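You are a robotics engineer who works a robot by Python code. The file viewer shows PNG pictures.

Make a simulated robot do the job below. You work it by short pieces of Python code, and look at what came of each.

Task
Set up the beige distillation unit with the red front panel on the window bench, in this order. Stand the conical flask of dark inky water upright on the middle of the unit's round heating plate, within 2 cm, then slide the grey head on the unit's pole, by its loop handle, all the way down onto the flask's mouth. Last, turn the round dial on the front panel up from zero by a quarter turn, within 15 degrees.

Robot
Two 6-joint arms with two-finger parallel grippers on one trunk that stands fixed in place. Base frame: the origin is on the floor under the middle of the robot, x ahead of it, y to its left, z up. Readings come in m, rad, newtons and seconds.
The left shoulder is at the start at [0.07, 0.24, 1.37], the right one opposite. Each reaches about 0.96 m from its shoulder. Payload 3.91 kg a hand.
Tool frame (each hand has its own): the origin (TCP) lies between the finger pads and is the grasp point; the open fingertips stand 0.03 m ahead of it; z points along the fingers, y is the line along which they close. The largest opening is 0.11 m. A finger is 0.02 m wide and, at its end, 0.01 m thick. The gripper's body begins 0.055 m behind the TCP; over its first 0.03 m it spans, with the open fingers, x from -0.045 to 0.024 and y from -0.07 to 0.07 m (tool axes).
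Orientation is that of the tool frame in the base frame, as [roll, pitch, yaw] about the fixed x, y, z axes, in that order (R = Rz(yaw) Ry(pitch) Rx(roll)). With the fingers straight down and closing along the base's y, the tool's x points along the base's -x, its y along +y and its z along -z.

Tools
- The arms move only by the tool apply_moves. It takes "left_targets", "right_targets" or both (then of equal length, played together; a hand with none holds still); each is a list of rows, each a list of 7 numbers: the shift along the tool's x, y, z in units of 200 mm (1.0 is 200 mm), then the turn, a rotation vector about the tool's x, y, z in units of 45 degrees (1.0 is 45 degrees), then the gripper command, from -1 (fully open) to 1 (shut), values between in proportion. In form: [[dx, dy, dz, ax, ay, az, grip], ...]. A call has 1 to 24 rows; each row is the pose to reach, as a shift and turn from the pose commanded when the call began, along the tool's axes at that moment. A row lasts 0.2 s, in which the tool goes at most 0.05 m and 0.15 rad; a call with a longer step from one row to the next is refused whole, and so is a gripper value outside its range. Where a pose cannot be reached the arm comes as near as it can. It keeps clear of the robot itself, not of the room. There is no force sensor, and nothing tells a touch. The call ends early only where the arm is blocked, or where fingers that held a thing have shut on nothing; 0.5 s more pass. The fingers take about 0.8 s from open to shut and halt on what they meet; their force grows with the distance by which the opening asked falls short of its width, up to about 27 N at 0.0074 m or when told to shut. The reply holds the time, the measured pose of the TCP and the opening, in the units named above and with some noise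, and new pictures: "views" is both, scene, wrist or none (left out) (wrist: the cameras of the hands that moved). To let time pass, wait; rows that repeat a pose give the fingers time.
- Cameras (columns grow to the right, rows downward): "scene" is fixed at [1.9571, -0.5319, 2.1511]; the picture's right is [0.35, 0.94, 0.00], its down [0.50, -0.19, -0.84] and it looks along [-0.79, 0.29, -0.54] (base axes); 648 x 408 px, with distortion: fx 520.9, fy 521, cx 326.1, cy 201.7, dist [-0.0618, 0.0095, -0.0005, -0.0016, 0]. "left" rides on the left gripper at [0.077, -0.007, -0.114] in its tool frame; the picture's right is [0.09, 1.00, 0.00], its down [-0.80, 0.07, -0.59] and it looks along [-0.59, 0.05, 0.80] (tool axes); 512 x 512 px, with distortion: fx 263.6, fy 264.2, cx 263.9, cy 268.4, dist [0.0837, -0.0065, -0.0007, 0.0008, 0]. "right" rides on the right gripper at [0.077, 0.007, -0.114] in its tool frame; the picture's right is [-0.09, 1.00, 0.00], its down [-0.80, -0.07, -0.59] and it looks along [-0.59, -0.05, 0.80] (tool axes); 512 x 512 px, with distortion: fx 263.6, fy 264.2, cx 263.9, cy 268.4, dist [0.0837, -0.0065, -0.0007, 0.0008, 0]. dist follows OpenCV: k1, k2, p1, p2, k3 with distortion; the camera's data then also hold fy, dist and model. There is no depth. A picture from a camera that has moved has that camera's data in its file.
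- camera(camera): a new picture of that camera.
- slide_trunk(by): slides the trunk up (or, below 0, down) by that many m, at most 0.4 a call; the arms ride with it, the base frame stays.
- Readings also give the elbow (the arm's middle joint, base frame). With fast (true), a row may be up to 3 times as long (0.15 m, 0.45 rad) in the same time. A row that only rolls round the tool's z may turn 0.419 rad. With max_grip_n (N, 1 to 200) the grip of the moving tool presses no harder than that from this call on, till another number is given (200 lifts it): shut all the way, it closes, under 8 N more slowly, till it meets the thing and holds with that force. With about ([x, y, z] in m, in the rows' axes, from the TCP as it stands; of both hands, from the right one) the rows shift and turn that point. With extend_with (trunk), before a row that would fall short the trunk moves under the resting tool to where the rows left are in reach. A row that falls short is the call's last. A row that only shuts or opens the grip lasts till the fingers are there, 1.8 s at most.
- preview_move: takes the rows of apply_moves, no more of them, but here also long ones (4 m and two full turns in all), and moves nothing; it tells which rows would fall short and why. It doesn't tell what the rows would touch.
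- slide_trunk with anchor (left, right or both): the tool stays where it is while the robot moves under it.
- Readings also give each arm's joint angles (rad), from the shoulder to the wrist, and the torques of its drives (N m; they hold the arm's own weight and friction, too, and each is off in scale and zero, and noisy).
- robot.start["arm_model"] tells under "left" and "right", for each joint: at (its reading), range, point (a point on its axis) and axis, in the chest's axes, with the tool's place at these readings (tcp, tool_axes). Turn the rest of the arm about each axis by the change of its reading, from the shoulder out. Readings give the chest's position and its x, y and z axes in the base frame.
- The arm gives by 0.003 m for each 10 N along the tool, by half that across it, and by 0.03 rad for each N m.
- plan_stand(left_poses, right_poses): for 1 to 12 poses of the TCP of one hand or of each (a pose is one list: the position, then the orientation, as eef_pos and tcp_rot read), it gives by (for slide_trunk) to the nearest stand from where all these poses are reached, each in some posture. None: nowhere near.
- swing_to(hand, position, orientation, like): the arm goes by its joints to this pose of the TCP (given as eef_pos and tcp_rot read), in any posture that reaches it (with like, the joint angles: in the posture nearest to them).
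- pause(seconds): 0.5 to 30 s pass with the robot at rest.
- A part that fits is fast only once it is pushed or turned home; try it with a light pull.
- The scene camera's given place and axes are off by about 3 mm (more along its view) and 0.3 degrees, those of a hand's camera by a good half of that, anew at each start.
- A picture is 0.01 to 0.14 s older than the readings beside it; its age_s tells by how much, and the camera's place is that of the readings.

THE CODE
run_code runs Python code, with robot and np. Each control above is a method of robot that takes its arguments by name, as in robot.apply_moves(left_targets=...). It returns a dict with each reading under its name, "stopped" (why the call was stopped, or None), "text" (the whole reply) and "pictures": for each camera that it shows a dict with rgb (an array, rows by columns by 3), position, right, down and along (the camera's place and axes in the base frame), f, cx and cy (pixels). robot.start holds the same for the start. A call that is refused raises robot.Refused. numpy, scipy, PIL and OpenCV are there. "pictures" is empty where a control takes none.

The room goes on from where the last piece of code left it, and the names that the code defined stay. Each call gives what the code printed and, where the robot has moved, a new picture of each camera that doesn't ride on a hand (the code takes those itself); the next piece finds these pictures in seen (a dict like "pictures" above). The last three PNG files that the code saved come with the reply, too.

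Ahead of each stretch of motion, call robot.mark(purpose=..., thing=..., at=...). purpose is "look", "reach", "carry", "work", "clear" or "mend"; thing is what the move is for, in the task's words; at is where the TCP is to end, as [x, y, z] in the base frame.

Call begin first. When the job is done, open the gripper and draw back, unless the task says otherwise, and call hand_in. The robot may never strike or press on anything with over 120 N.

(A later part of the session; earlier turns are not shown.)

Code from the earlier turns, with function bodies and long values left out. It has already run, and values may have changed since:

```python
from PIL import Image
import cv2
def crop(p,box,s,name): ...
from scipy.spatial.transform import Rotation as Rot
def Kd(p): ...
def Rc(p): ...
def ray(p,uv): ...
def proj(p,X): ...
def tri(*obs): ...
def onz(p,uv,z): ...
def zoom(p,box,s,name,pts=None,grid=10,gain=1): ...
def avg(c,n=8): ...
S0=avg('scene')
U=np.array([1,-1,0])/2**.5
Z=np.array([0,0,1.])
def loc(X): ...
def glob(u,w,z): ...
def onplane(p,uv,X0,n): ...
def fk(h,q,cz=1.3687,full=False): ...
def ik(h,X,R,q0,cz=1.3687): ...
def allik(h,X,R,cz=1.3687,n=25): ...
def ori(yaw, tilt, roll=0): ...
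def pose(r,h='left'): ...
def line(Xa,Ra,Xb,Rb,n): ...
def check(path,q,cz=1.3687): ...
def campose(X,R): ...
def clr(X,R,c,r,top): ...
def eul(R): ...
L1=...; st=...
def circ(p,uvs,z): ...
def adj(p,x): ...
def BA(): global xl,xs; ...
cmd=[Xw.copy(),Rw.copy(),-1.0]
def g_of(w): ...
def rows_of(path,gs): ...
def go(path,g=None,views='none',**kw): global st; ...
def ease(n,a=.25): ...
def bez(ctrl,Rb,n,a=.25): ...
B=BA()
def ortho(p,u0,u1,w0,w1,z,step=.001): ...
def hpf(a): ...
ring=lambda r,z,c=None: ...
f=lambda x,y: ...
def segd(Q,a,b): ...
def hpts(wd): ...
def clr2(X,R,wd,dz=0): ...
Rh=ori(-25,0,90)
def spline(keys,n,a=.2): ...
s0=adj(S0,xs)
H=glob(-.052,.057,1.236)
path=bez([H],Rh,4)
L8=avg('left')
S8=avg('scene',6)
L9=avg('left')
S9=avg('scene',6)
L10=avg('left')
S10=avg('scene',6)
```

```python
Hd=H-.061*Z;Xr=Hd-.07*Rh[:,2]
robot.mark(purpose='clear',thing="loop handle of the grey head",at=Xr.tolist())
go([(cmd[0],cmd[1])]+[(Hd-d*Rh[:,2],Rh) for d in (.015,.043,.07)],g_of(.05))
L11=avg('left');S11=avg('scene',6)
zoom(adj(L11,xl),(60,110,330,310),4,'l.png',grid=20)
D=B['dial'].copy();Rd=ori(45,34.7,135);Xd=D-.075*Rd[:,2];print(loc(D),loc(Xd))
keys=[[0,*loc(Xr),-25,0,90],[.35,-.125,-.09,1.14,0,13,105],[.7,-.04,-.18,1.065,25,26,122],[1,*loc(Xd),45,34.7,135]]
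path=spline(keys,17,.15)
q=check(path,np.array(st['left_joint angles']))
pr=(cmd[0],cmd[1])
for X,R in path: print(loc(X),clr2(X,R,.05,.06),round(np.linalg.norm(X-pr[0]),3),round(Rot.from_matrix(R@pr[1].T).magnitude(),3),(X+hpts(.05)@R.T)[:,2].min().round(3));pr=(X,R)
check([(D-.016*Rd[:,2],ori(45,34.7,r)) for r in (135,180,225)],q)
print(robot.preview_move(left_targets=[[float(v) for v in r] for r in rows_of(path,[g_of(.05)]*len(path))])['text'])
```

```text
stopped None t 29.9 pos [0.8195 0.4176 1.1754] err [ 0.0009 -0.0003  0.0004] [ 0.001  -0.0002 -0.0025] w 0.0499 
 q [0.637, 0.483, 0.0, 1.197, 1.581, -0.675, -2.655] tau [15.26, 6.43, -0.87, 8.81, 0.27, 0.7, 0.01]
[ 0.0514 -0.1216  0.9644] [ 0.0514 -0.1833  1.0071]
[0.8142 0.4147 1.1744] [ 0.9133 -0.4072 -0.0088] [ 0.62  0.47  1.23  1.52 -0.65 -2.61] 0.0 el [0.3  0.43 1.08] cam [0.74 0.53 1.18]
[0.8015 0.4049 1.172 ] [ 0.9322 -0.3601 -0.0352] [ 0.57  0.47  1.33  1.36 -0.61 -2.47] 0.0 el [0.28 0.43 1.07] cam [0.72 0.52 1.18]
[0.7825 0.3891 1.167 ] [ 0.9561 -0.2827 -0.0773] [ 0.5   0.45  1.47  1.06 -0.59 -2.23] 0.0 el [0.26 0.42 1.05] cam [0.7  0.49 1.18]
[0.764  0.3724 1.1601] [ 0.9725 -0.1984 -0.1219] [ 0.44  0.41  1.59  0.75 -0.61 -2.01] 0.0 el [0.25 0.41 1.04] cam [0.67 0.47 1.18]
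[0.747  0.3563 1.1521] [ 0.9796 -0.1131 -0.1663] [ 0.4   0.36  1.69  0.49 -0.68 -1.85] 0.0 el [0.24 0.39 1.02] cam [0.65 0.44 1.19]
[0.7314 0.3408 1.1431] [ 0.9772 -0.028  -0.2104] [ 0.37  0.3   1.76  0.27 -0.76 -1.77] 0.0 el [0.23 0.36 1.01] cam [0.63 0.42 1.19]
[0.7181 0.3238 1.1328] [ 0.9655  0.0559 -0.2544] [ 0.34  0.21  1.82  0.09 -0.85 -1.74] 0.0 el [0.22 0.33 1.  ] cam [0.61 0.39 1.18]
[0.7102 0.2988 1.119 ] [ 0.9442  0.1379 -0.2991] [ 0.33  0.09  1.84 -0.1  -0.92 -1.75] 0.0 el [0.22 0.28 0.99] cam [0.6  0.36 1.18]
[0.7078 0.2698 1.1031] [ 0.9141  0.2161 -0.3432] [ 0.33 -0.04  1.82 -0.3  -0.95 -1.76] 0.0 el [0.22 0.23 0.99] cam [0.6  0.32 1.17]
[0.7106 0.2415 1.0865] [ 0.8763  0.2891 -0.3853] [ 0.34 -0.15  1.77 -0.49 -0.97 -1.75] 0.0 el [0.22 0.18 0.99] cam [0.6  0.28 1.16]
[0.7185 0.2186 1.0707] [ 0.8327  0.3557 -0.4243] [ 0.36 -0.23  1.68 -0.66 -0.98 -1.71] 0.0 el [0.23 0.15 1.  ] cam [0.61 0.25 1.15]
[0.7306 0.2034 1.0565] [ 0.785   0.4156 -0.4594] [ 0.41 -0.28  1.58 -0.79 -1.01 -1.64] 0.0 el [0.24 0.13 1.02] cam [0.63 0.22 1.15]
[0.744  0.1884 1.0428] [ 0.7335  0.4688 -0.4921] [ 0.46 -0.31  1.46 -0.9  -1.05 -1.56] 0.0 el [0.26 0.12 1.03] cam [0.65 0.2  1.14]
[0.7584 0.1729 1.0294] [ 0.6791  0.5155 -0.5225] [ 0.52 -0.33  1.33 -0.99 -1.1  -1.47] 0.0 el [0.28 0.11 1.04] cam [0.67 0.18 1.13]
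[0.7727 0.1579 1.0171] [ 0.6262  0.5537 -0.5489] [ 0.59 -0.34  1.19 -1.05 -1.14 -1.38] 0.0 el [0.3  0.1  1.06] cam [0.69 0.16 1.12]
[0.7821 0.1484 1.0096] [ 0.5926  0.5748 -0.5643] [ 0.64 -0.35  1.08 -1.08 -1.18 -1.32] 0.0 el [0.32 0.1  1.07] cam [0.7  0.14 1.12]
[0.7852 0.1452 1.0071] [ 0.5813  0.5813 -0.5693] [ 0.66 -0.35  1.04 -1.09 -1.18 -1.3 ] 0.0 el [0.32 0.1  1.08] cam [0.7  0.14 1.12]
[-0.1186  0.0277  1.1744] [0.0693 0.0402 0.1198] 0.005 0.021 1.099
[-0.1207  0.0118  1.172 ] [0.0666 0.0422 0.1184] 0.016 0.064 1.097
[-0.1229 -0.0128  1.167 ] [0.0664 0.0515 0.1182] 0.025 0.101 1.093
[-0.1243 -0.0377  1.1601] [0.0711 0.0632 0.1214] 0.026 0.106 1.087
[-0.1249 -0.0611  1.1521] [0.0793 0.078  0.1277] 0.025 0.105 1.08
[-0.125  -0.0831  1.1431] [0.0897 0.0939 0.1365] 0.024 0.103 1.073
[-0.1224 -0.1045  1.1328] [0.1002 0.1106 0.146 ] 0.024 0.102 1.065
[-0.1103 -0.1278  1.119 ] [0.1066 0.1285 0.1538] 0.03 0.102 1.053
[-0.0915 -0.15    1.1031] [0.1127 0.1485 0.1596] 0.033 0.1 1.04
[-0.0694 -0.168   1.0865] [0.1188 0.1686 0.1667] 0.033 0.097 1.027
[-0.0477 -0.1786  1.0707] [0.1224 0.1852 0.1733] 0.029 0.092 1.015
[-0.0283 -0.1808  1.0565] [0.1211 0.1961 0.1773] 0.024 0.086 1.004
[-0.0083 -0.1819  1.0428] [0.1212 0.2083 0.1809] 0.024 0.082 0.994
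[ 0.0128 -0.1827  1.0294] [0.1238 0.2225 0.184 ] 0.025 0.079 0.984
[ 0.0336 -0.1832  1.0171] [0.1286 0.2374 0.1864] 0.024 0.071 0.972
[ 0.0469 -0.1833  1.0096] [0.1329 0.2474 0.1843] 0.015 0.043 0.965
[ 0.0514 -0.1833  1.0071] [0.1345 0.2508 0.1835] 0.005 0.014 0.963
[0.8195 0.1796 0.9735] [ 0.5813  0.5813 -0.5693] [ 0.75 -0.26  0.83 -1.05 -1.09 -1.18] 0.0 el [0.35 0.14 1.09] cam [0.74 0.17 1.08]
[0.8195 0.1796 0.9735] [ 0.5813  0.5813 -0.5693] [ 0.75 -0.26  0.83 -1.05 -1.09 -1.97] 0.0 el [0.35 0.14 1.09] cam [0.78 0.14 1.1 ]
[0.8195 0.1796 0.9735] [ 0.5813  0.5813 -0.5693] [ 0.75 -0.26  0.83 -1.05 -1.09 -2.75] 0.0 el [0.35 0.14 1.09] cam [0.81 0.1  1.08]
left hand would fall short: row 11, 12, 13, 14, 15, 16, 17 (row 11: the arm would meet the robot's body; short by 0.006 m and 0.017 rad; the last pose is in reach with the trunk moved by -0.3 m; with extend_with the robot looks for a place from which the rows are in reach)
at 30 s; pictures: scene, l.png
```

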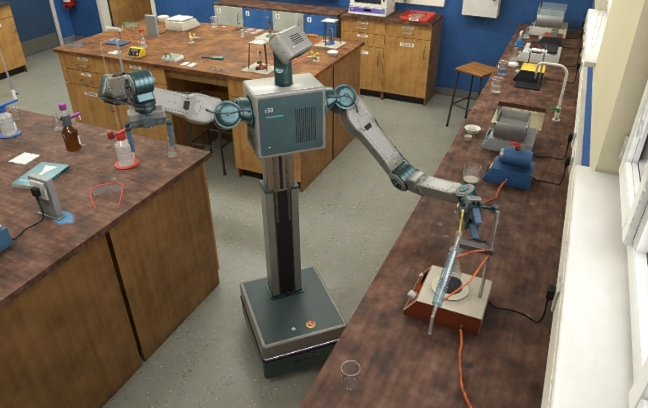

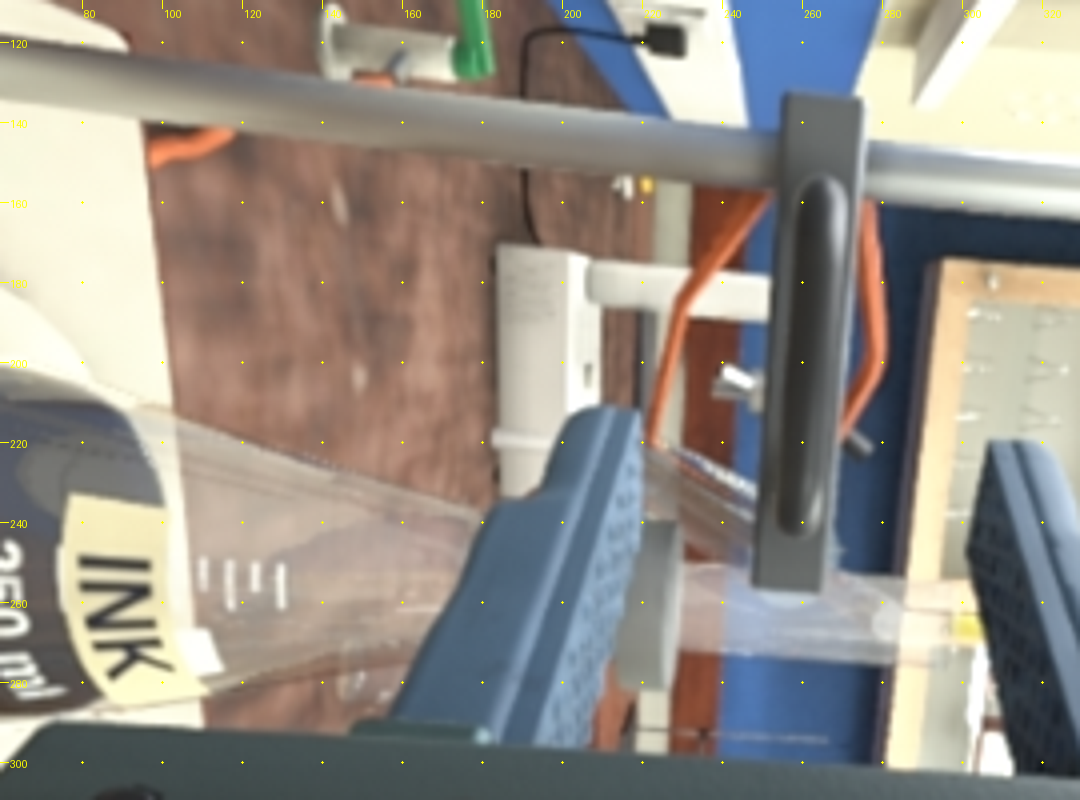

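```python
def ps(X,R): return [*map(float,X),*eul(R)]
G=D-.016*Rd[:,2]
for d in (.016,.04,.06):
    print('L',d,robot.plan_stand(left_poses=[ps(D-d*Rd[:,2],Rd),ps(G,Rd),ps(G,ori(45,34.7,225))])['text'])
    print('R',d,robot.plan_stand(right_poses=[ps(D-d*Rd[:,2],Rd),ps(G,Rd),ps(G,ori(45,34.7,225))])['text'])
for cz in (1.369,1.3,1.25,1.2):
    for q in allik('right',G,Rd,cz,20): print(cz,q,fk('right',q,cz,True)[2][3])
for cz in (1.17,1.07):
    for d in(.016,.06): print(cz,ik('left',D-d*Rd[:,2],Rd,[.75,-.26,0,.83,-1.05,-1.09,-1.18],cz))
```

```text
L 0.016 by: -0.3
R 0.016 by: None
L 0.04 by: -0.3
R 0.04 by: None
L 0.06 by: -0.3
R 0.06 by: None
1.17 (array([ 0.8736, -0.3044,  0.    ,  1.1538, -0.9473, -1.3858, -1.5494]), np.float64(1.1399034822123416e-14))
1.17 (array([ 0.85  , -0.3739,  0.    ,  1.254 , -1.0064, -1.444 , -1.6048]), np.float64(1.0997778485531985e-08))
1.07 (array([ 1.0143, -0.3099,  0.    ,  1.184 , -0.9227, -1.5168, -1.6578]), np.float64(2.7892228376896465e-14))
1.07 (array([ 1.0073, -0.3765,  0.    ,  1.2643, -0.985 , -1.576 , -1.7061]), np.float64(1.0187249674051146e-09))
at 30 s; pictures: scene
```

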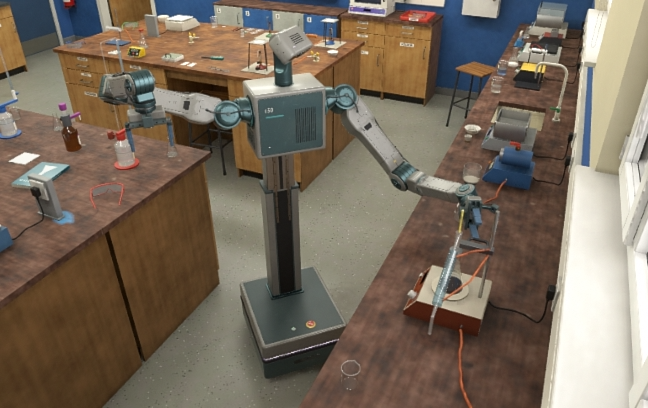

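```python
q=np.array([.34,-.15,0,1.77,-.49,-.97,-1.75])
for X,R in path[8:]+[(G,Rd)]:
    q,e=ik('left',X,R,q,1.069);pts=fk('left',q,1.069,True)[2];print(loc(X),q.round(2),round(e,3),'el',loc(pts[3]),'wr',loc(pts[5]))
for n,uv in dict(corner=(210,153),edge=(105,230),edge2=(100,126),glass=(172,156),wash=(126,165),bottle=(72,149)).items(): print(n,onz(s0,uv,.9))
zoom(adj(S11,xs),(40,30,260,230),4.5,'a.png',grid=0,pts=[[.352,-.53,z] for z in np.arange(.9,1.45,.05)]+[[.022,-.625,z] for z in np.arange(.9,1.5,.05)])
```

```text
[-0.0915 -0.15    1.1031] [ 0.9  -0.04  0.    1.93 -0.26 -1.61 -1.93] 0.0 el [-0.2739 -0.3971  0.8319] wr [-0.1852 -0.3019  1.1683]
[-0.0694 -0.168   1.0865] [ 0.89 -0.17  0.    1.89 -0.46 -1.6  -1.99] 0.0 el [-0.2412 -0.4407  0.8311] wr [-0.1483 -0.3246  1.1597]
[-0.0477 -0.1786  1.0707] [ 0.88 -0.27  0.    1.82 -0.63 -1.57 -2.  ] 0.0 el [-0.22   -0.4732  0.8348] wr [-0.1117 -0.3383  1.1512]
[-0.0283 -0.1808  1.0565] [ 0.89 -0.32  0.    1.74 -0.75 -1.56 -1.97] 0.0 el [-0.2076 -0.4896  0.8413] wr [-0.078  -0.3421  1.1437]
[-0.0083 -0.1819  1.0428] [ 0.91 -0.36  0.    1.63 -0.84 -1.55 -1.93] 0.0 el [-0.1978 -0.4993  0.8498] wr [-0.0438 -0.3435  1.1363]
[ 0.0128 -0.1827  1.0294] [ 0.94 -0.38  0.    1.52 -0.92 -1.56 -1.86] 0.0 el [-0.1892 -0.5037  0.8605] wr [-0.0091 -0.3433  1.1287]
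[ 0.0336 -0.1832  1.0171] [ 0.97 -0.39  0.    1.4  -0.98 -1.58 -1.79] 0.0 el [-0.1817 -0.5036  0.8731] wr [ 0.0238 -0.3417  1.1214]
[ 0.0469 -0.1833  1.0096] [ 1.   -0.4   0.    1.32 -1.   -1.59 -1.74] 0.0 el [-0.1771 -0.5016  0.8825] wr [ 0.0445 -0.3402  1.1168]
[ 0.0514 -0.1833  1.0071] [ 1.01 -0.4   0.    1.29 -1.01 -1.6  -1.72] 0.0 el [-0.1755 -0.5007  0.8859] wr [ 0.0514 -0.3395  1.1152]
[ 0.0514 -0.1348  0.9735] [ 1.02 -0.31  0.    1.18 -0.92 -1.52 -1.66] 0.0 el [-0.1914 -0.4675  0.8816] wr [ 0.0514 -0.291   1.0816]
corner [-0.5615 -0.2441  0.9   ]
edge [-0.0117 -0.7793  0.9   ]
edge2 [-1.1485 -0.7964  0.9   ]
glass [-0.5982 -0.4375  0.9   ]
wash [-0.5807 -0.6706  0.9   ]
bottle [-0.8803 -0.9423  0.9   ]
at 30 s; pictures: a.png
```

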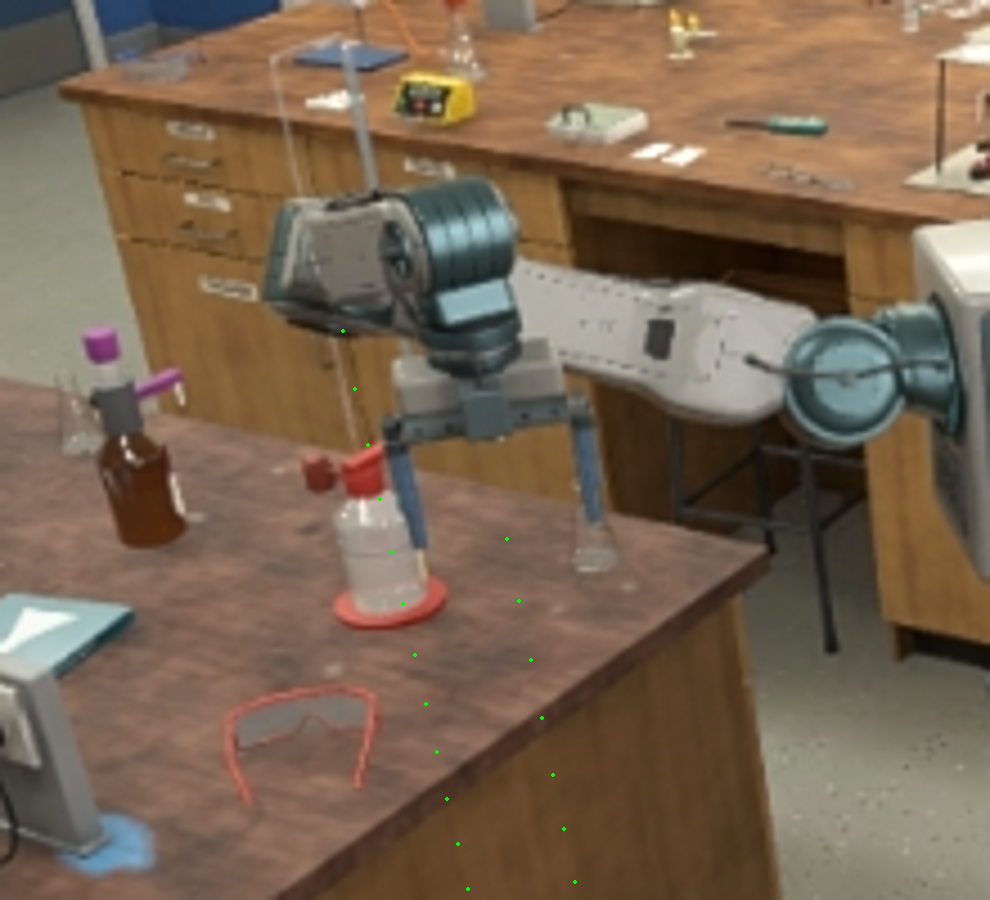

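```python
Xd=D-.06*Rd[:,2]
mid=[-.06,-.16,1.085,18,23,118]
keys1=[[0,*loc(Xr),-25,0,90],[.55,-.118,-.085,1.14,-2,12,104],[1,*mid]]
keys2=[[0,*mid],[.5,-.005,-.168,1.04,32,29,127],[1,*loc(Xd),45,34.7,135]]
p1=spline(keys1,11,.2);p2=spline(keys2,7,.25)
print(robot.preview_move(left_targets=[[float(v) for v in r] for r in rows_of(p1,[g_of(.05)]*len(p1))])['text'])
print(robot.plan_stand(left_poses=[ps(*p) for p in p2]+[ps(G,Rd),ps(G,ori(45,34.7,225))])['text'])
pr=(cmd[0],cmd[1])
for X,R in p1+p2: print(loc(X),clr2(X,R,.05,.06),round(np.linalg.norm(X-pr[0]),3),round(Rot.from_matrix(R@pr[1].T).magnitude(),3),loc(X+.03*R[:,2]));pr=(X,R)
```

```text
every row is in reach
by: -0.3
[-0.1178  0.0269  1.1741] [0.0683 0.0394 0.1188] 0.006 0.023 [-0.0898  0.0377  1.1739]
[-0.1179  0.0087  1.171 ] [0.0633 0.0404 0.1152] 0.019 0.069 [-0.0905  0.021   1.1698]
[-0.118  -0.0168  1.1649] [0.0618 0.0482 0.1135] 0.026 0.101 [-0.0918 -0.0024  1.1625]
[-0.118  -0.0413  1.1574] [0.0665 0.0606 0.1163] 0.026 0.102 [-0.0932 -0.0248  1.1537]
[-0.118  -0.0644  1.1488] [0.0754 0.0763 0.123 ] 0.025 0.103 [-0.0948 -0.0461  1.1438]
[-0.118  -0.0863  1.1394] [0.0867 0.0934 0.1328] 0.024 0.103 [-0.0966 -0.0662  1.1331]
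[-0.1122 -0.1069  1.1283] [0.0942 0.1094 0.1407] 0.024 0.103 [-0.0929 -0.0853  1.1207]
[-0.0982 -0.1264  1.115 ] [0.0979 0.1253 0.1453] 0.027 0.103 [-0.0811 -0.1034  1.1059]
[-0.0792 -0.1445  1.0999] [0.1022 0.1434 0.1496] 0.03 0.102 [-0.0645 -0.1205  1.0895]
[-0.0648 -0.1562  1.0888] [0.1067 0.1575 0.1549] 0.022 0.07 [-0.0517 -0.1318  1.0774]
[-0.06  -0.16   1.085] [0.1086 0.1626 0.1572] 0.007 0.023 [-0.0475 -0.1354  1.0733]
[-0.0541 -0.1611  1.0799] [0.1077 0.1658 0.158 ] 0.008 0.029 [-0.0423 -0.1363  1.0679]
[-0.0366 -0.1642  1.0653] [0.1065 0.1768 0.1623] 0.023 0.082 [-0.027  -0.1389  1.0523]
[-0.0156 -0.167   1.0483] [0.1071 0.192  0.1689] 0.027 0.093 [-0.0085 -0.1415  1.0343]
[ 0.0056 -0.1688  1.0318] [0.1098 0.2086 0.1748] 0.027 0.088 [ 0.0103 -0.1433  1.0168]
[ 0.0271 -0.1702  1.0159] [0.1151 0.2268 0.1783] 0.027 0.084 [ 0.0295 -0.145   0.9998]
[ 0.0452 -0.1709  1.0028] [0.1213 0.2429 0.1762] 0.022 0.068 [ 0.0458 -0.1461  0.986 ]
[ 0.0514 -0.171   0.9985] [0.1236 0.2484 0.1753] 0.008 0.022 [ 0.0514 -0.1463  0.9814]
at 30 s; pictures: scene
```

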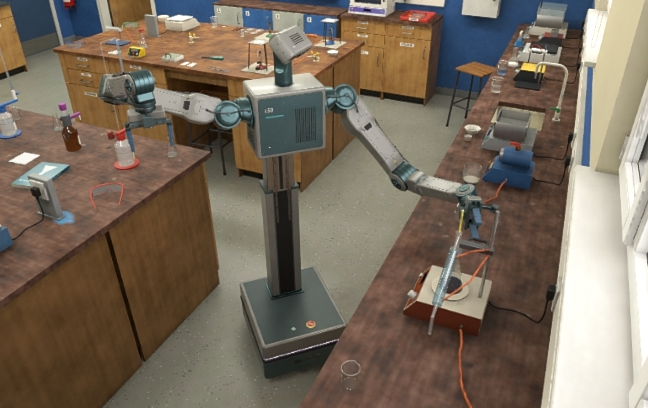

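```python
robot.mark(purpose='reach',thing="round dial on the front panel",at=G.tolist())
go(p1,g_of(.05));assert not st['stopped']
st=robot.slide_trunk(by=-0.3,anchor='left');print(st['text'])
print('drift',pose(st)[0]-cmd[0],Rot.from_matrix(pose(st)[1]@cmd[1].T).as_rotvec())
L12=avg('left');S12=avg('scene',4)
zoom(adj(L12,xl),(0,0,512,340),2.4,'l.png',grid=0,pts=[D])
```

```text
stopped None t 33.3 pos [0.722  0.2406 1.0847] err [-0.0009  0.0001 -0.0003] [ 0.0039  0.0023 -0.0032] w 0.0499 
 q [0.361, -0.14, 0.0, 1.738, -0.471, -0.967, -1.761] tau [12.78, -2.13, -0.86, 8.37, -0.27, 1.21, 0.01]
time_s: 38.6
left_eef_pos: [0.7218, 0.241, 1.0851]
left_tcp_rot: [2.021, -0.451, 1.676]
left_gripper_width: 0.0499
left_joint angles: [0.904, -0.157, 0.0, 1.862, -0.438, -1.595, -1.99]
left_joint torques: [16.1, -1.83, -0.93, 4.52, -0.13, 1.31, -0.03]
left_elbow: [0.402, 0.1768, 0.8348]
right_eef_pos: [0.3539, -0.5308, 1.1392]
right_tcp_rot: [3.14, 0.0, -3.142]
right_gripper_width: 0.11
right_joint angles: [0.457, 1.937, 0.0, 1.908, 2.063, -1.885, 0.33]
right_joint torques: [5.44, 10.45, -1.09, -2.56, 0.2, 0.13, 0.19]
right_elbow: [0.0243, -0.6228, 1.2119]
trunk travel left (down, up): [-0.565, 0.375]
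chest position: [0.0035, -0.0005, 1.0696]
chest axes: [[1.0, 0.0, -0.0026], [0.0, 1.0, 0.0017], [0.0026, -0.0017, 1.0]]
drift [-0.0011  0.0005  0.0001] [ 0.0039  0.0023 -0.0032]
at 39 s; pictures: scene, l.png
```

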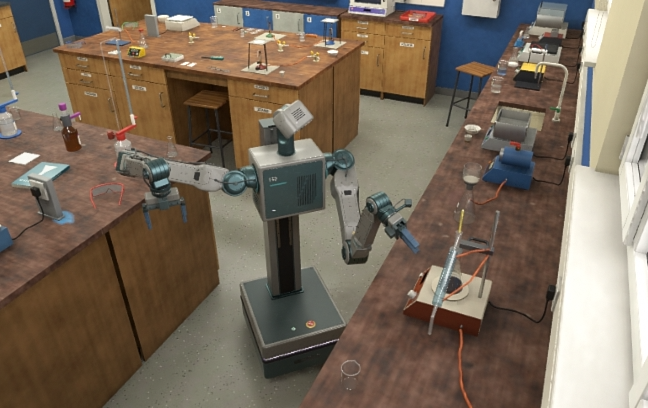

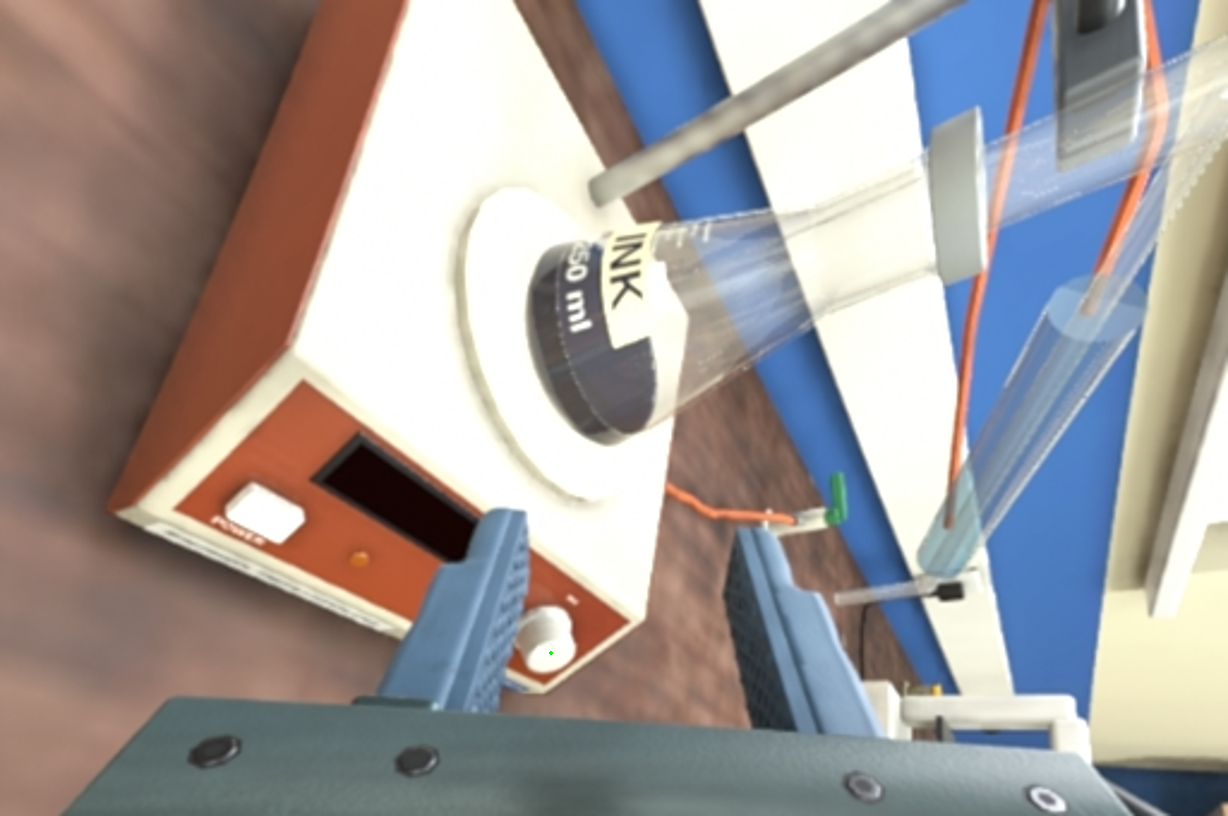

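```python
t=robot.preview_move(left_targets=[[float(v) for v in r] for r in rows_of(p2,[g_of(.05)]*len(p2))])['text'];print(t)
assert 'every row' in t
go(p2,g_of(.055))
L13=avg('left');S13=avg('scene',6)
zoom(adj(L13,xl),(170,130,350,290),6,'l.png',grid=10,pts=[D])
zoom(adj(S13,xs),(370,240,470,345),8,'a.png',grid=0,gain=1.2)
```

```text
every row is in reach
stopped None t 40.4 pos [0.7923 0.1548 0.9957] err [-0.0016  0.0009 -0.0028] [ 0.0033 -0.0022  0.0002] w 0.0547 
 q [1.0, -0.375, 0.0, 1.288, -0.986, -1.576, -1.719] tau [18.62, -4.13, -0.82, 6.76, -0.44, 0.77, 0.02]
at 40 s; pictures: scene, l.png, a.png
```

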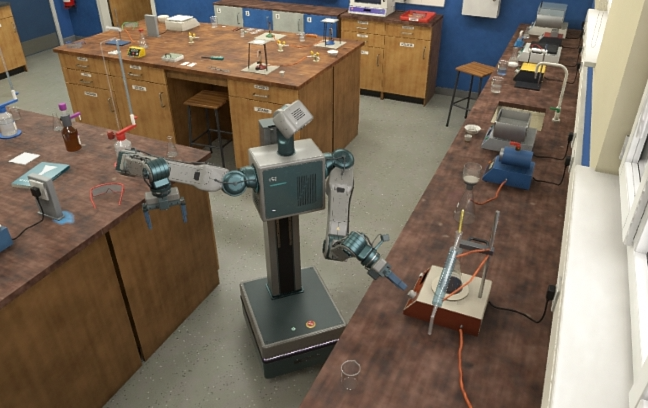

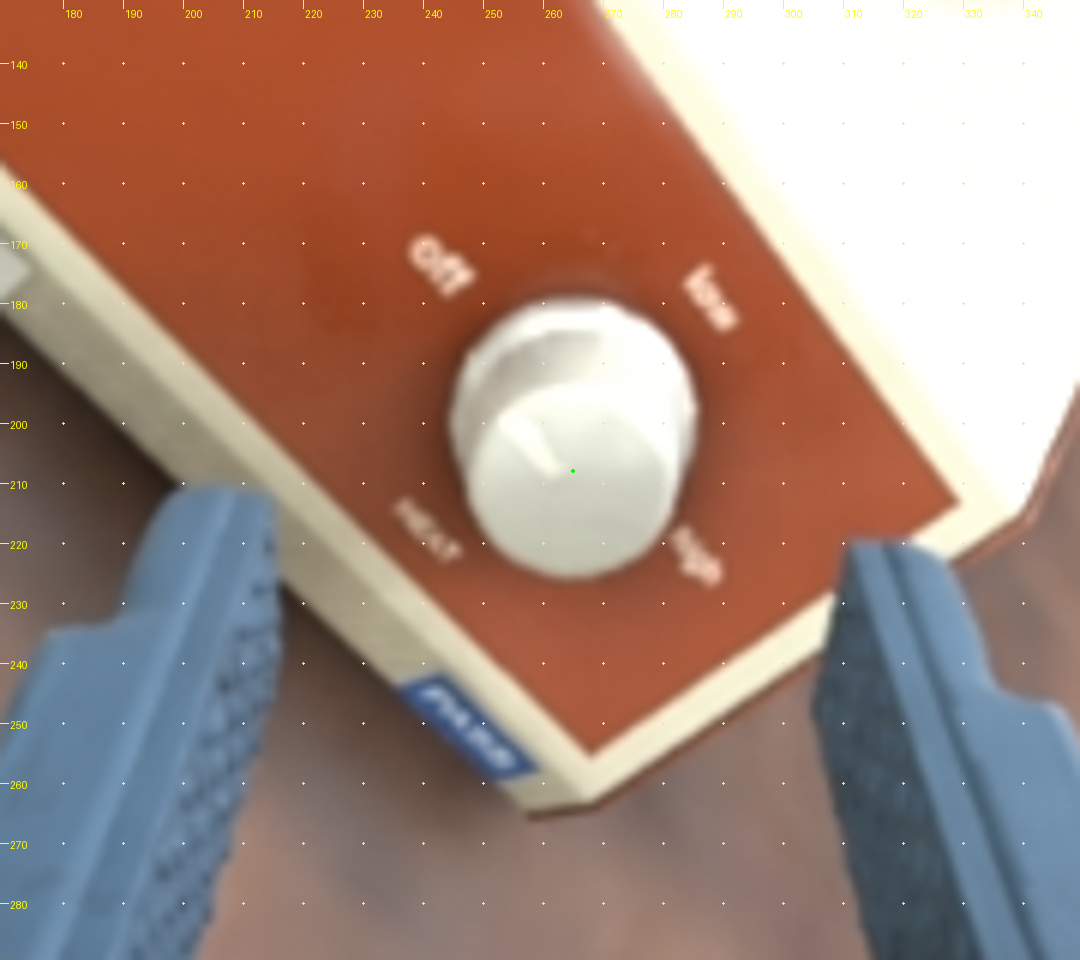

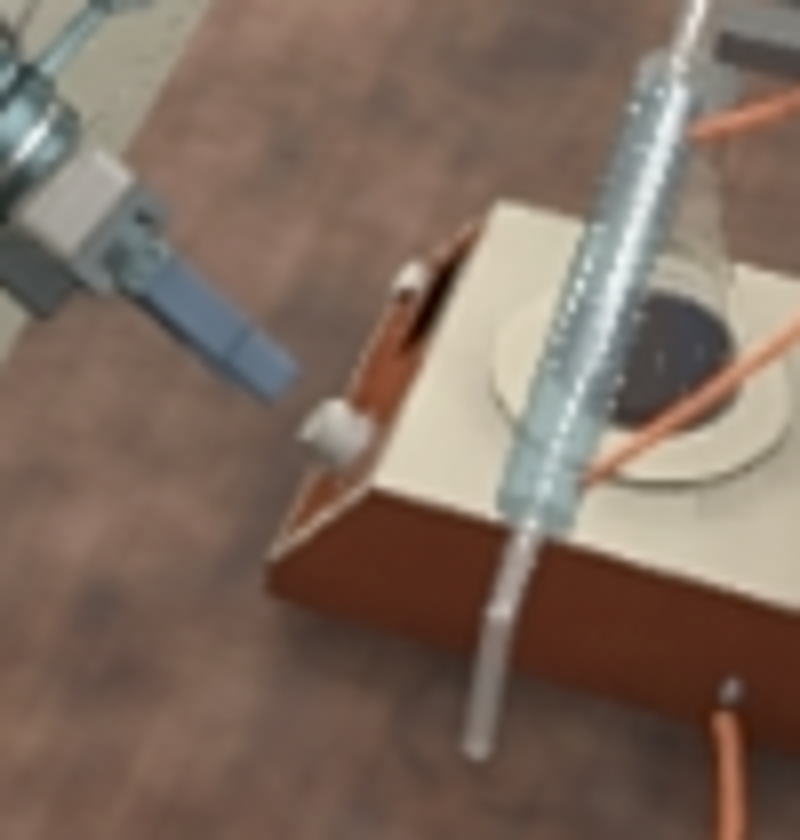

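```python
a12,a13,a1=adj(L12,xl),adj(L13,xl),adj(L1,xl)
zoom(a12,(200,235,280,295),12,'l.png',grid=10,pts=[D])
r=tri((a13,(265,209.2)),(a12,(229.3,272)),(s0,(409.3,292)),(a1,(480,250.3)));print(r,loc(r[0]))
r2=tri((a13,(265,209.2)),(a12,(229.3,272)));print(r2,loc(r2[0]))
c1=tri((a13,(329.5,213.2)),(a12,(262.3,259)),(a1,(489,227.5)));c2=tri((a13,(268,255.7)),(a12,(225,284.5)),(a1,(483.3,261)));low=tri((a13,(288,179)),(a12,(238,249.5)),(a1,(469.3,236.3)))
n=-Rd[:,2]
for c in (c1,c2,low): print(c,loc(c[0]),(c[0]-D)@n)
print([ (onplane(a13,uv,D,n)-D)@Rd for uv in [(247.5,209),(282.5,209),(265,193),(265,225.7)]])
print([ (onplane(a13,uv,D-.015*n,n)-D)@Rd for uv in [(244.5,199),(285.7,199),(265,184.3)]])
```

```text
(array([0.8287, 0.1883, 0.9644]), [array([-0. , -0.5]), array([-0.3, -0.1]), array([-0. ,  0.1]), array([ 0.3, -0.1])]) [ 0.0517 -0.1221  0.9644]
(array([0.829 , 0.1881, 0.9643]), [array([ 0.2, -0.1]), array([-0.1,  0.1])]) [ 0.052  -0.122   0.9643]
(array([0.8816, 0.1819, 0.9778]), [array([-0.7,  0.4]), array([-0.4, -0.5]), array([ 0.7, -0.4])]) [ 0.0936 -0.0892  0.9778] -0.018978128628310102
(array([0.8586, 0.1578, 0.9246]), [array([-0.8,  0.2]), array([0.6, 0.1]), array([-0.4, -0.1])]) [ 0.0944 -0.1225  0.9246] -0.021882514465506073
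(array([0.8488, 0.2081, 0.9707]), [array([-0.3,  0.3]), array([-0.2, -0.4]), array([ 0.4, -0.1])]) [ 0.0519 -0.0939  0.9707] -0.01918314530960442
[array([-0.0018, -0.012 , -0.    ]), array([0.0002, 0.0122, 0.    ]), array([ 0.0104, -0.0009,  0.    ]), array([-0.0135,  0.0012, -0.    ])]
[array([-0.0009, -0.0149,  0.015 ]), array([0.0016, 0.0153, 0.015 ]), array([ 0.011 , -0.0008,  0.015 ])]
at 40 s; pictures: l.png
```

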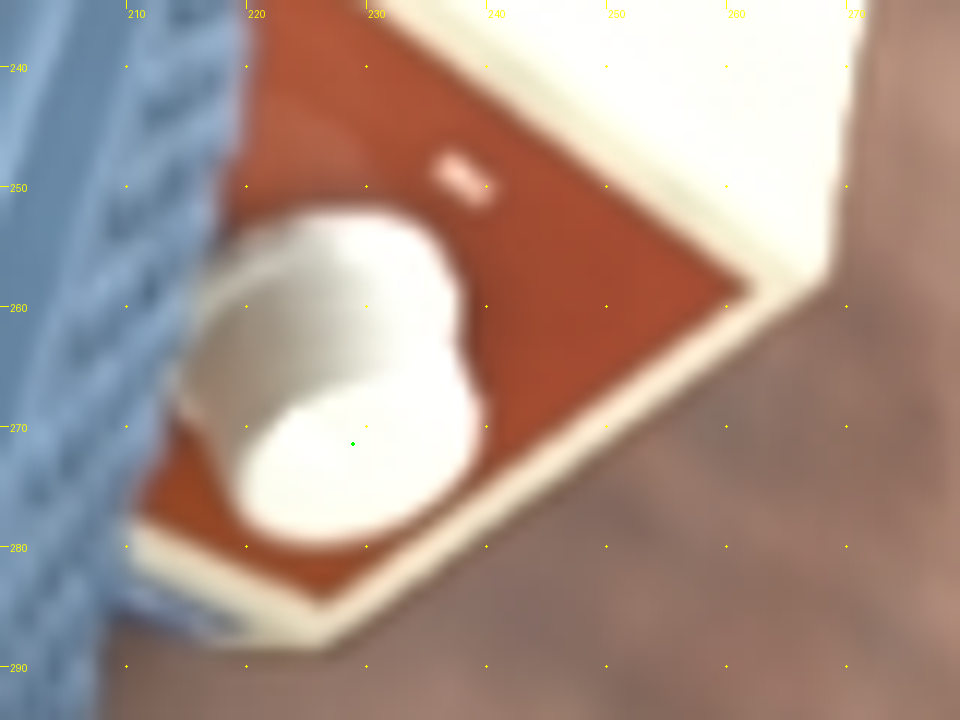

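```python
D=np.array([.8292,.1879,.9642]);TD=33.3;Rd=ori(45,TD,135);G=D-.018*Rd[:,2]
path=bez([G],Rd,4)
full=path+[(G,ori(45,TD,r)) for r in np.linspace(145,230,8)]
t=robot.preview_move(left_targets=[[float(v) for v in r] for r in rows_of(full,[g_of(.05)]*len(full))])['text'];print(t)
assert 'every row' in t
robot.mark(purpose='reach',thing="round dial on the front panel",at=G.tolist())
go(path+[path[-1]],[g_of(.055),g_of(.05),g_of(.045),g_of(.042),1.0],max_grip_n=22)
L14=avg('left');S14=avg('scene',6)
zoom(adj(L14,xl),(170,140,350,300),6,'l.png',grid=10,pts=[D])
zoom(adj(S14,xs),(370,240,470,345),8,'a.png',grid=0,gain=1.2)
```

```text
left hand would fall short: row 11, 12 (row 11: joint 6 at its end (1 is at the shoulder); short by 0.001 m and 0.105 rad; another posture of the arm reaches the last pose; with extend_with the robot looks for a place from which the rows are in reach)
Traceback (most recent call last):
  File "code37", line 6, in <module>
    assert 'every row' in t
           ^^^^^^^^^^^^^^^^
AssertionError
at 40 s; pictures: scene
```

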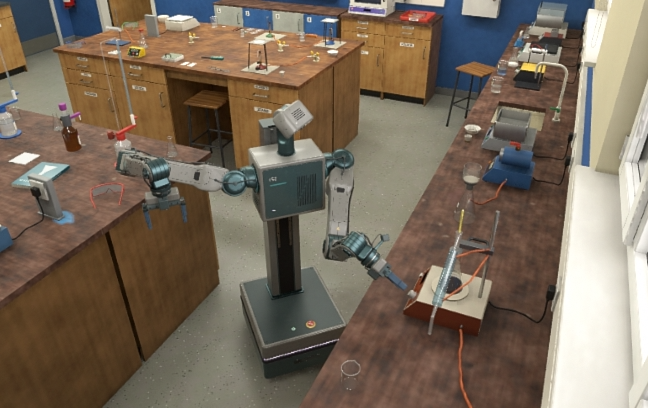

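```python
Rd=ori(45,TD,110)
path=bez([G],Rd,5)
full=path+[(G,ori(45,TD,r)) for r in np.linspace(120,205,8)]
t=robot.preview_move(left_targets=[[float(v) for v in r] for r in rows_of(full,[g_of(.05)]*len(full))])['text'];print(t)
print((G+hpts(.05)@Rd.T)[:,2].min())
assert 'every row' in t
robot.mark(purpose='reach',thing="round dial on the front panel",at=G.tolist())
go(path+[path[-1]],[g_of(.055),g_of(.05),g_of(.046),g_of(.042),g_of(.042),1.0],max_grip_n=22)
L14=avg('left');S14=avg('scene',6)
zoom(adj(L14,xl),(170,140,350,300),6,'l.png',grid=10,pts=[D])
zoom(adj(S14,xs),(370,240,470,345),8,'a.png',grid=0,gain=1.2)
```

```text
every row is in reach
0.9256932222833208
stopped None t 42.7 pos [0.8191 0.1766 0.9737] err [ 0.0005 -0.0007 -0.0004] [ 0.0032 -0.0046 -0.0076] w 0.0279 
 q [0.998, -0.318, 0.0, 1.218, -0.944, -1.496, -1.236] tau [16.78, -3.37, -0.81, 7.26, -0.43, -0.66, -0.06]
at 43 s; pictures: scene, l.png, a.png
```

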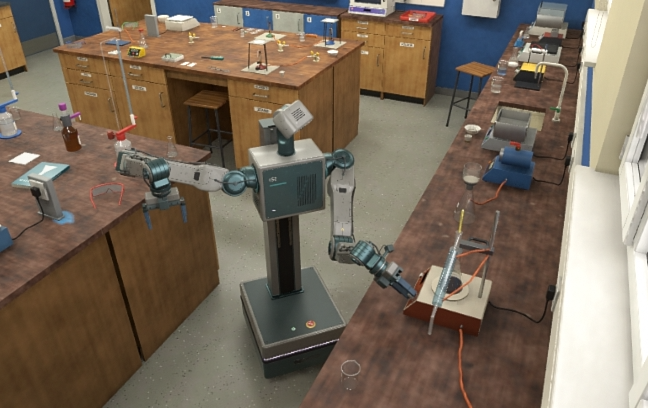

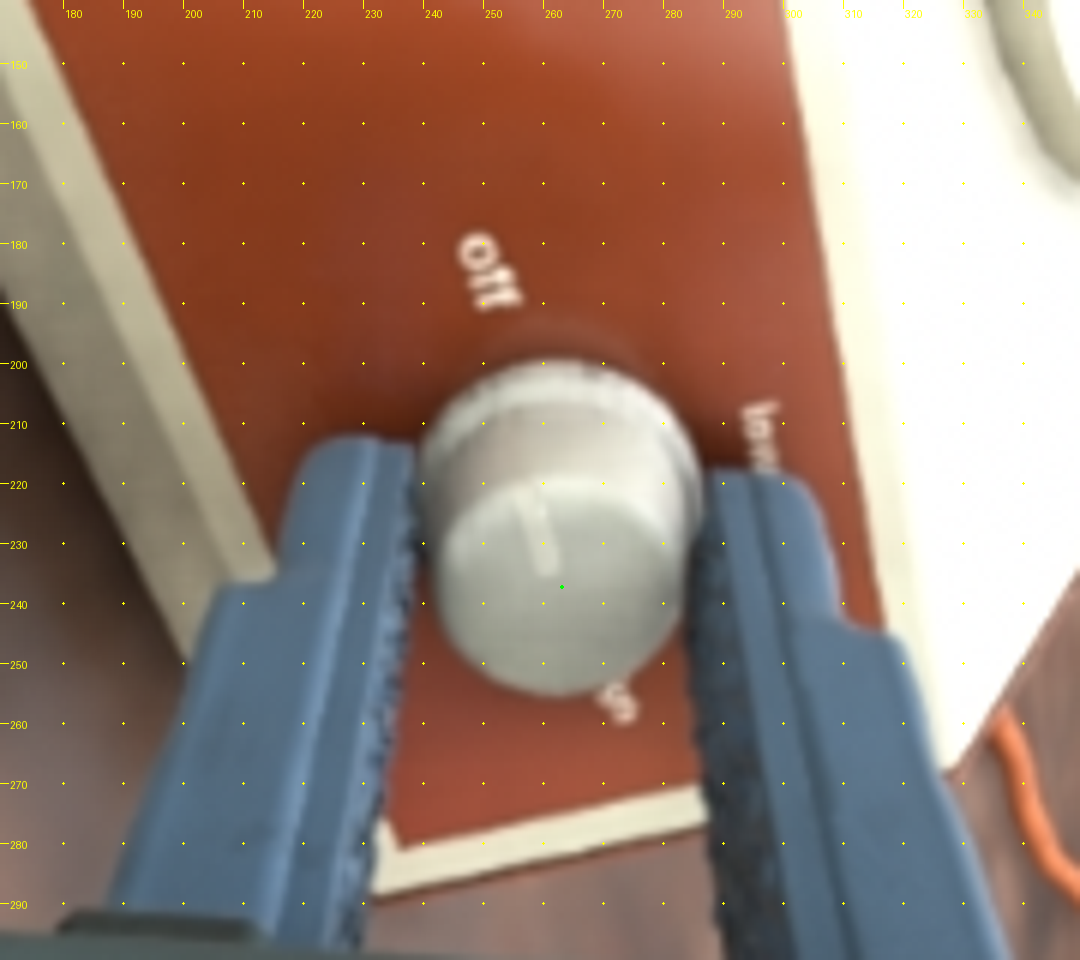

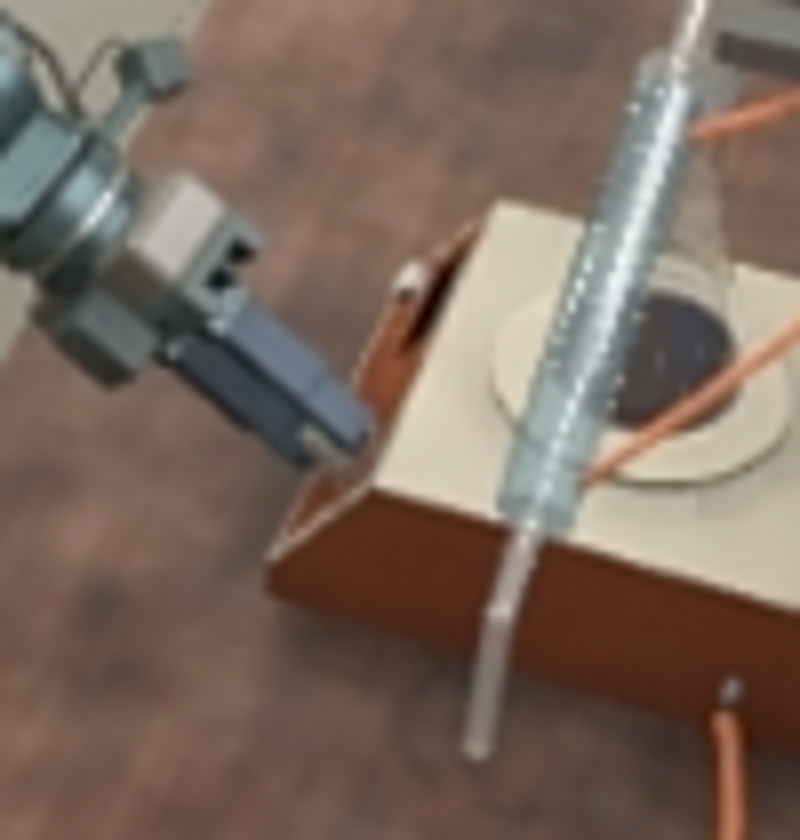

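```python
robot.mark(purpose='work',thing="round dial on the front panel",at=G.tolist())
go([(G,ori(45,TD,110+91*e)) for e in ease(9,.25)],1.0)
L15=avg('left')
def panel(p,off=0,step=.0001,h=.035):
    n=-Rd[:,2];up=np.cross(n,U);up*=np.sign(up[2])
    a,b=np.meshgrid(np.arange(-h,h,step),np.arange(h,-h,-step));X=D+off*n+a[...,None]*U+b[...,None]*up
    m=proj(p,X.reshape(-1,3)).reshape(*a.shape,2).astype('float32');return cv2.remap(p['rgb'],m[...,0],m[...,1],cv2.INTER_CUBIC)
Image.fromarray(np.hstack([panel(adj(p,xl),step=.00014) for p in (L14,L15)])).save('b.png')
zoom(adj(L15,xl),(170,140,350,300),6,'l.png',grid=10,pts=[D])
```

```text
stopped None t 45.1 pos [0.8161 0.1778 0.9738] err [-0.0025  0.0005 -0.0003] [-0.001   0.0101  0.0007] w 0.0276 
 q [1.002, -0.316, 0.0, 1.215, -0.942, -1.513, -2.827] tau [21.27, -4.61, -0.83, 8.03, -0.4, 2.4, 0.02]
at 45 s; pictures: scene, b.png, l.png
```

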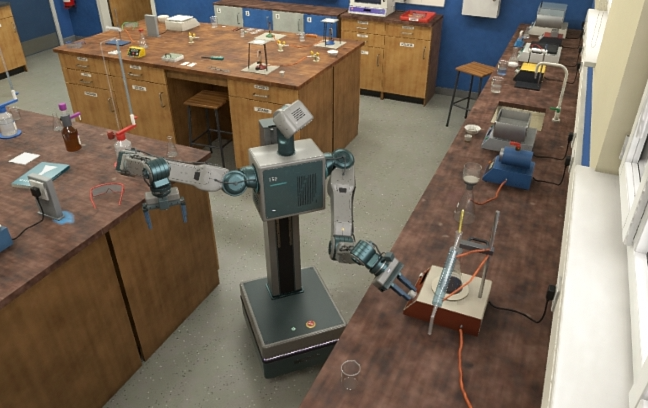

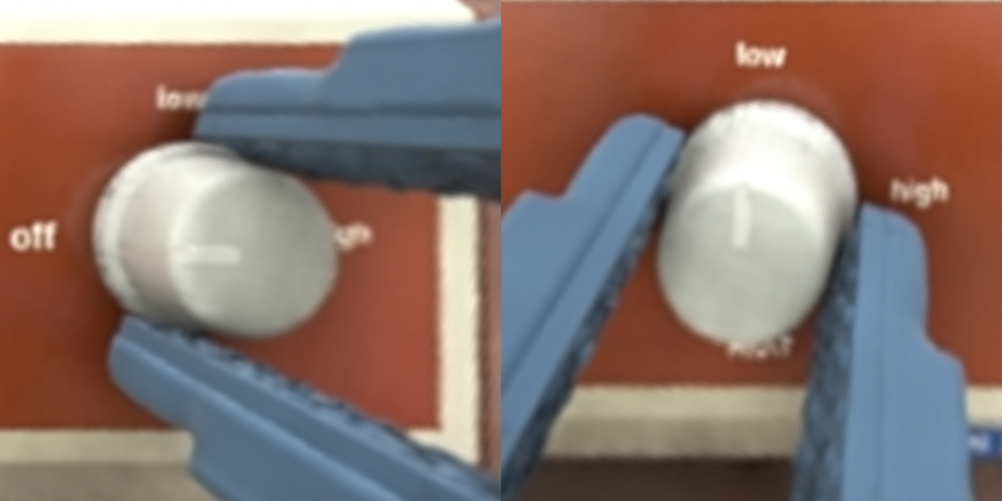

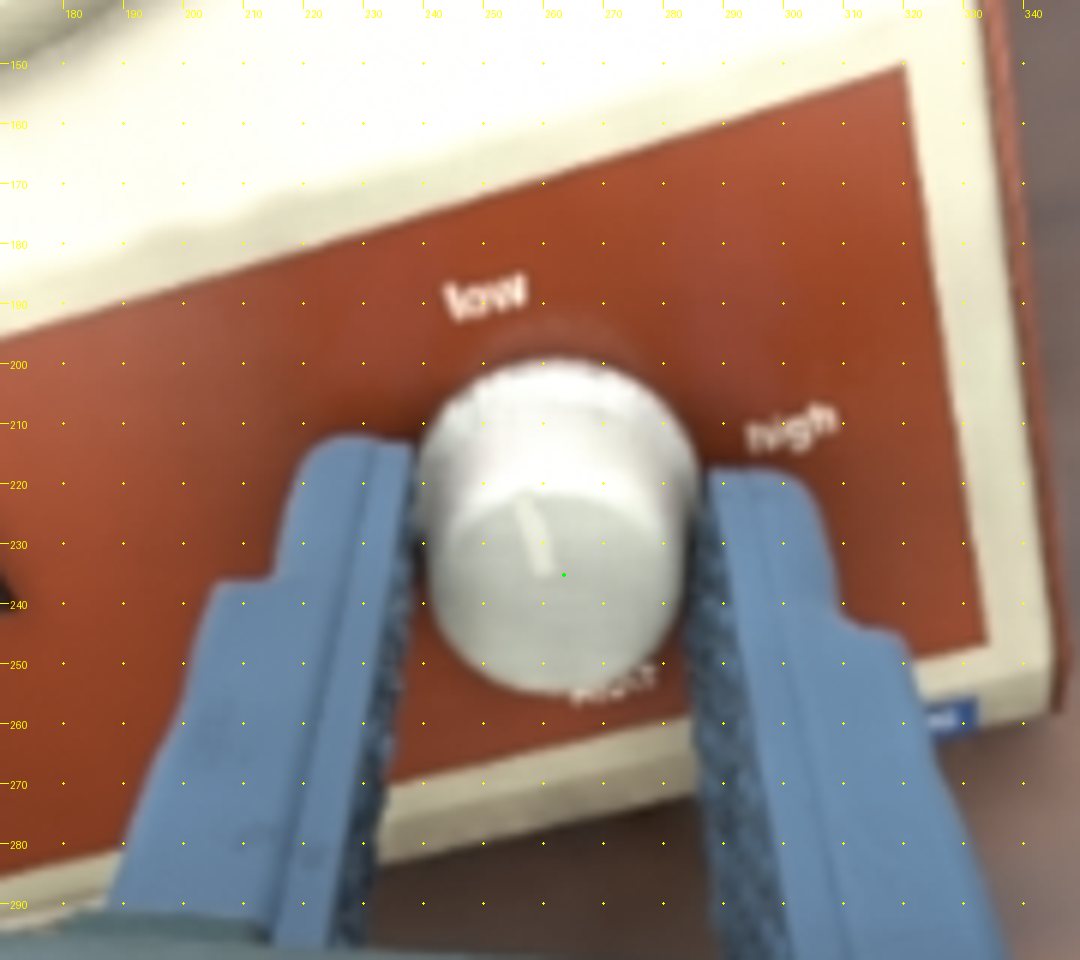

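```python
Re=cmd[1];X1=G-.035*Re[:,2]
keys=[[0,*loc(X1),45,TD,201],[.5,.01,-.19,1.035,31,26,186],[1,-.04,-.2,1.08,20,18,170]]
path=[(cmd[0],Re),(G-.012*Re[:,2],Re),(X1,Re)]+spline(keys,7,.08)
gs=[g_of(.055)]*3+list(np.linspace(g_of(.07),-1,4))+[-1]*3
t=robot.preview_move(left_targets=[[float(v) for v in r] for r in rows_of(path,gs)])['text'];print(t)
assert 'every row' in t
robot.mark(purpose='clear',thing="round dial on the front panel",at=path[-1][0].tolist())
go(path,gs)
L16=avg('left');S16=avg('scene',6)
zoom(adj(L16,xl),(0,0,512,340),2.4,'l.png',grid=0,pts=[D,glob(0,0,1.136)])
Image.fromarray(np.hstack([cv2.resize(p['rgb'][140:400,320:560],None,fx=3,fy=3,interpolation=cv2.INTER_CUBIC) for p in (S0,S16)])).save('a.png')
Image.fromarray(panel(adj(L16,xl),step=.00014)).save('b.png')
```

```text
left hand would fall short: row 6, 7, 8, 9, 10 (row 6: the arm would meet the robot's body; short by 0.021 m and 0.087 rad; another posture of the arm reaches the last pose; with extend_with the robot looks for a place from which the rows are in reach)
Traceback (most recent call last):
  File "code40", line 7, in <module>
    assert 'every row' in t
           ^^^^^^^^^^^^^^^^
AssertionError
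at 45 s; pictures: scene
```

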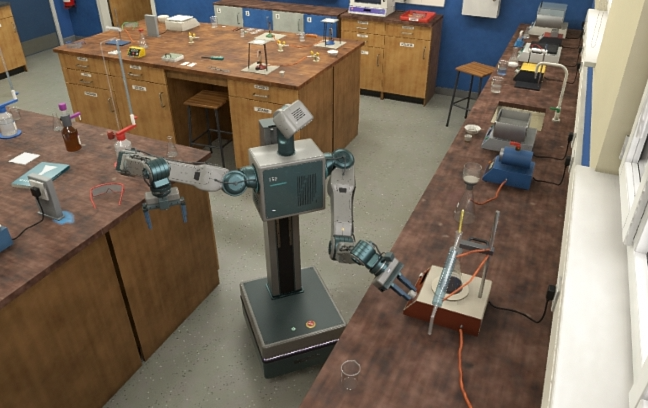

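```python
keys=[[0,*loc(X1),45,TD,201],[.45,-.008,-.167,1.04,32,28,183],[1,-.085,-.175,1.095,17,20,160]]
path=[(cmd[0],Re),(G-.012*Re[:,2],Re),(X1,Re)]+spline(keys,8,.08)
gs=[g_of(.055)]*3+list(np.linspace(g_of(.065),-1,5))+[-1]*3
t=robot.preview_move(left_targets=[[float(v) for v in r] for r in rows_of(path,gs)])['text'];print(t)
assert 'every row' in t
robot.mark(purpose='clear',thing="round dial on the front panel",at=path[-1][0].tolist())
go(path,gs)
L16=avg('left');S16=avg('scene',6)
zoom(adj(L16,xl),(0,0,512,340),2.4,'l.png',grid=0,pts=[D,glob(0,0,1.136)])
Image.fromarray(np.hstack([cv2.resize(p['rgb'][140:400,320:560],None,fx=3,fy=3,interpolation=cv2.INTER_CUBIC) for p in (S0,S16)])).save('a.png')
Image.fromarray(panel(adj(L16,xl),step=.00014)).save('b.png')
```

```text
every row is in reach
stopped None t 48.4 pos [0.695  0.2465 1.0942] err [ 0.0003 -0.0011 -0.0008] [0.0014 0.0034 0.0006] w 0.1101 
 q [0.873, -0.148, 0.0, 1.967, -0.419, -1.609, -2.759] tau [16.04, -1.49, -0.76, 3.62, -0.14, 1.16, -0.03]
at 48 s; pictures: scene, l.png, a.png, b.png
```

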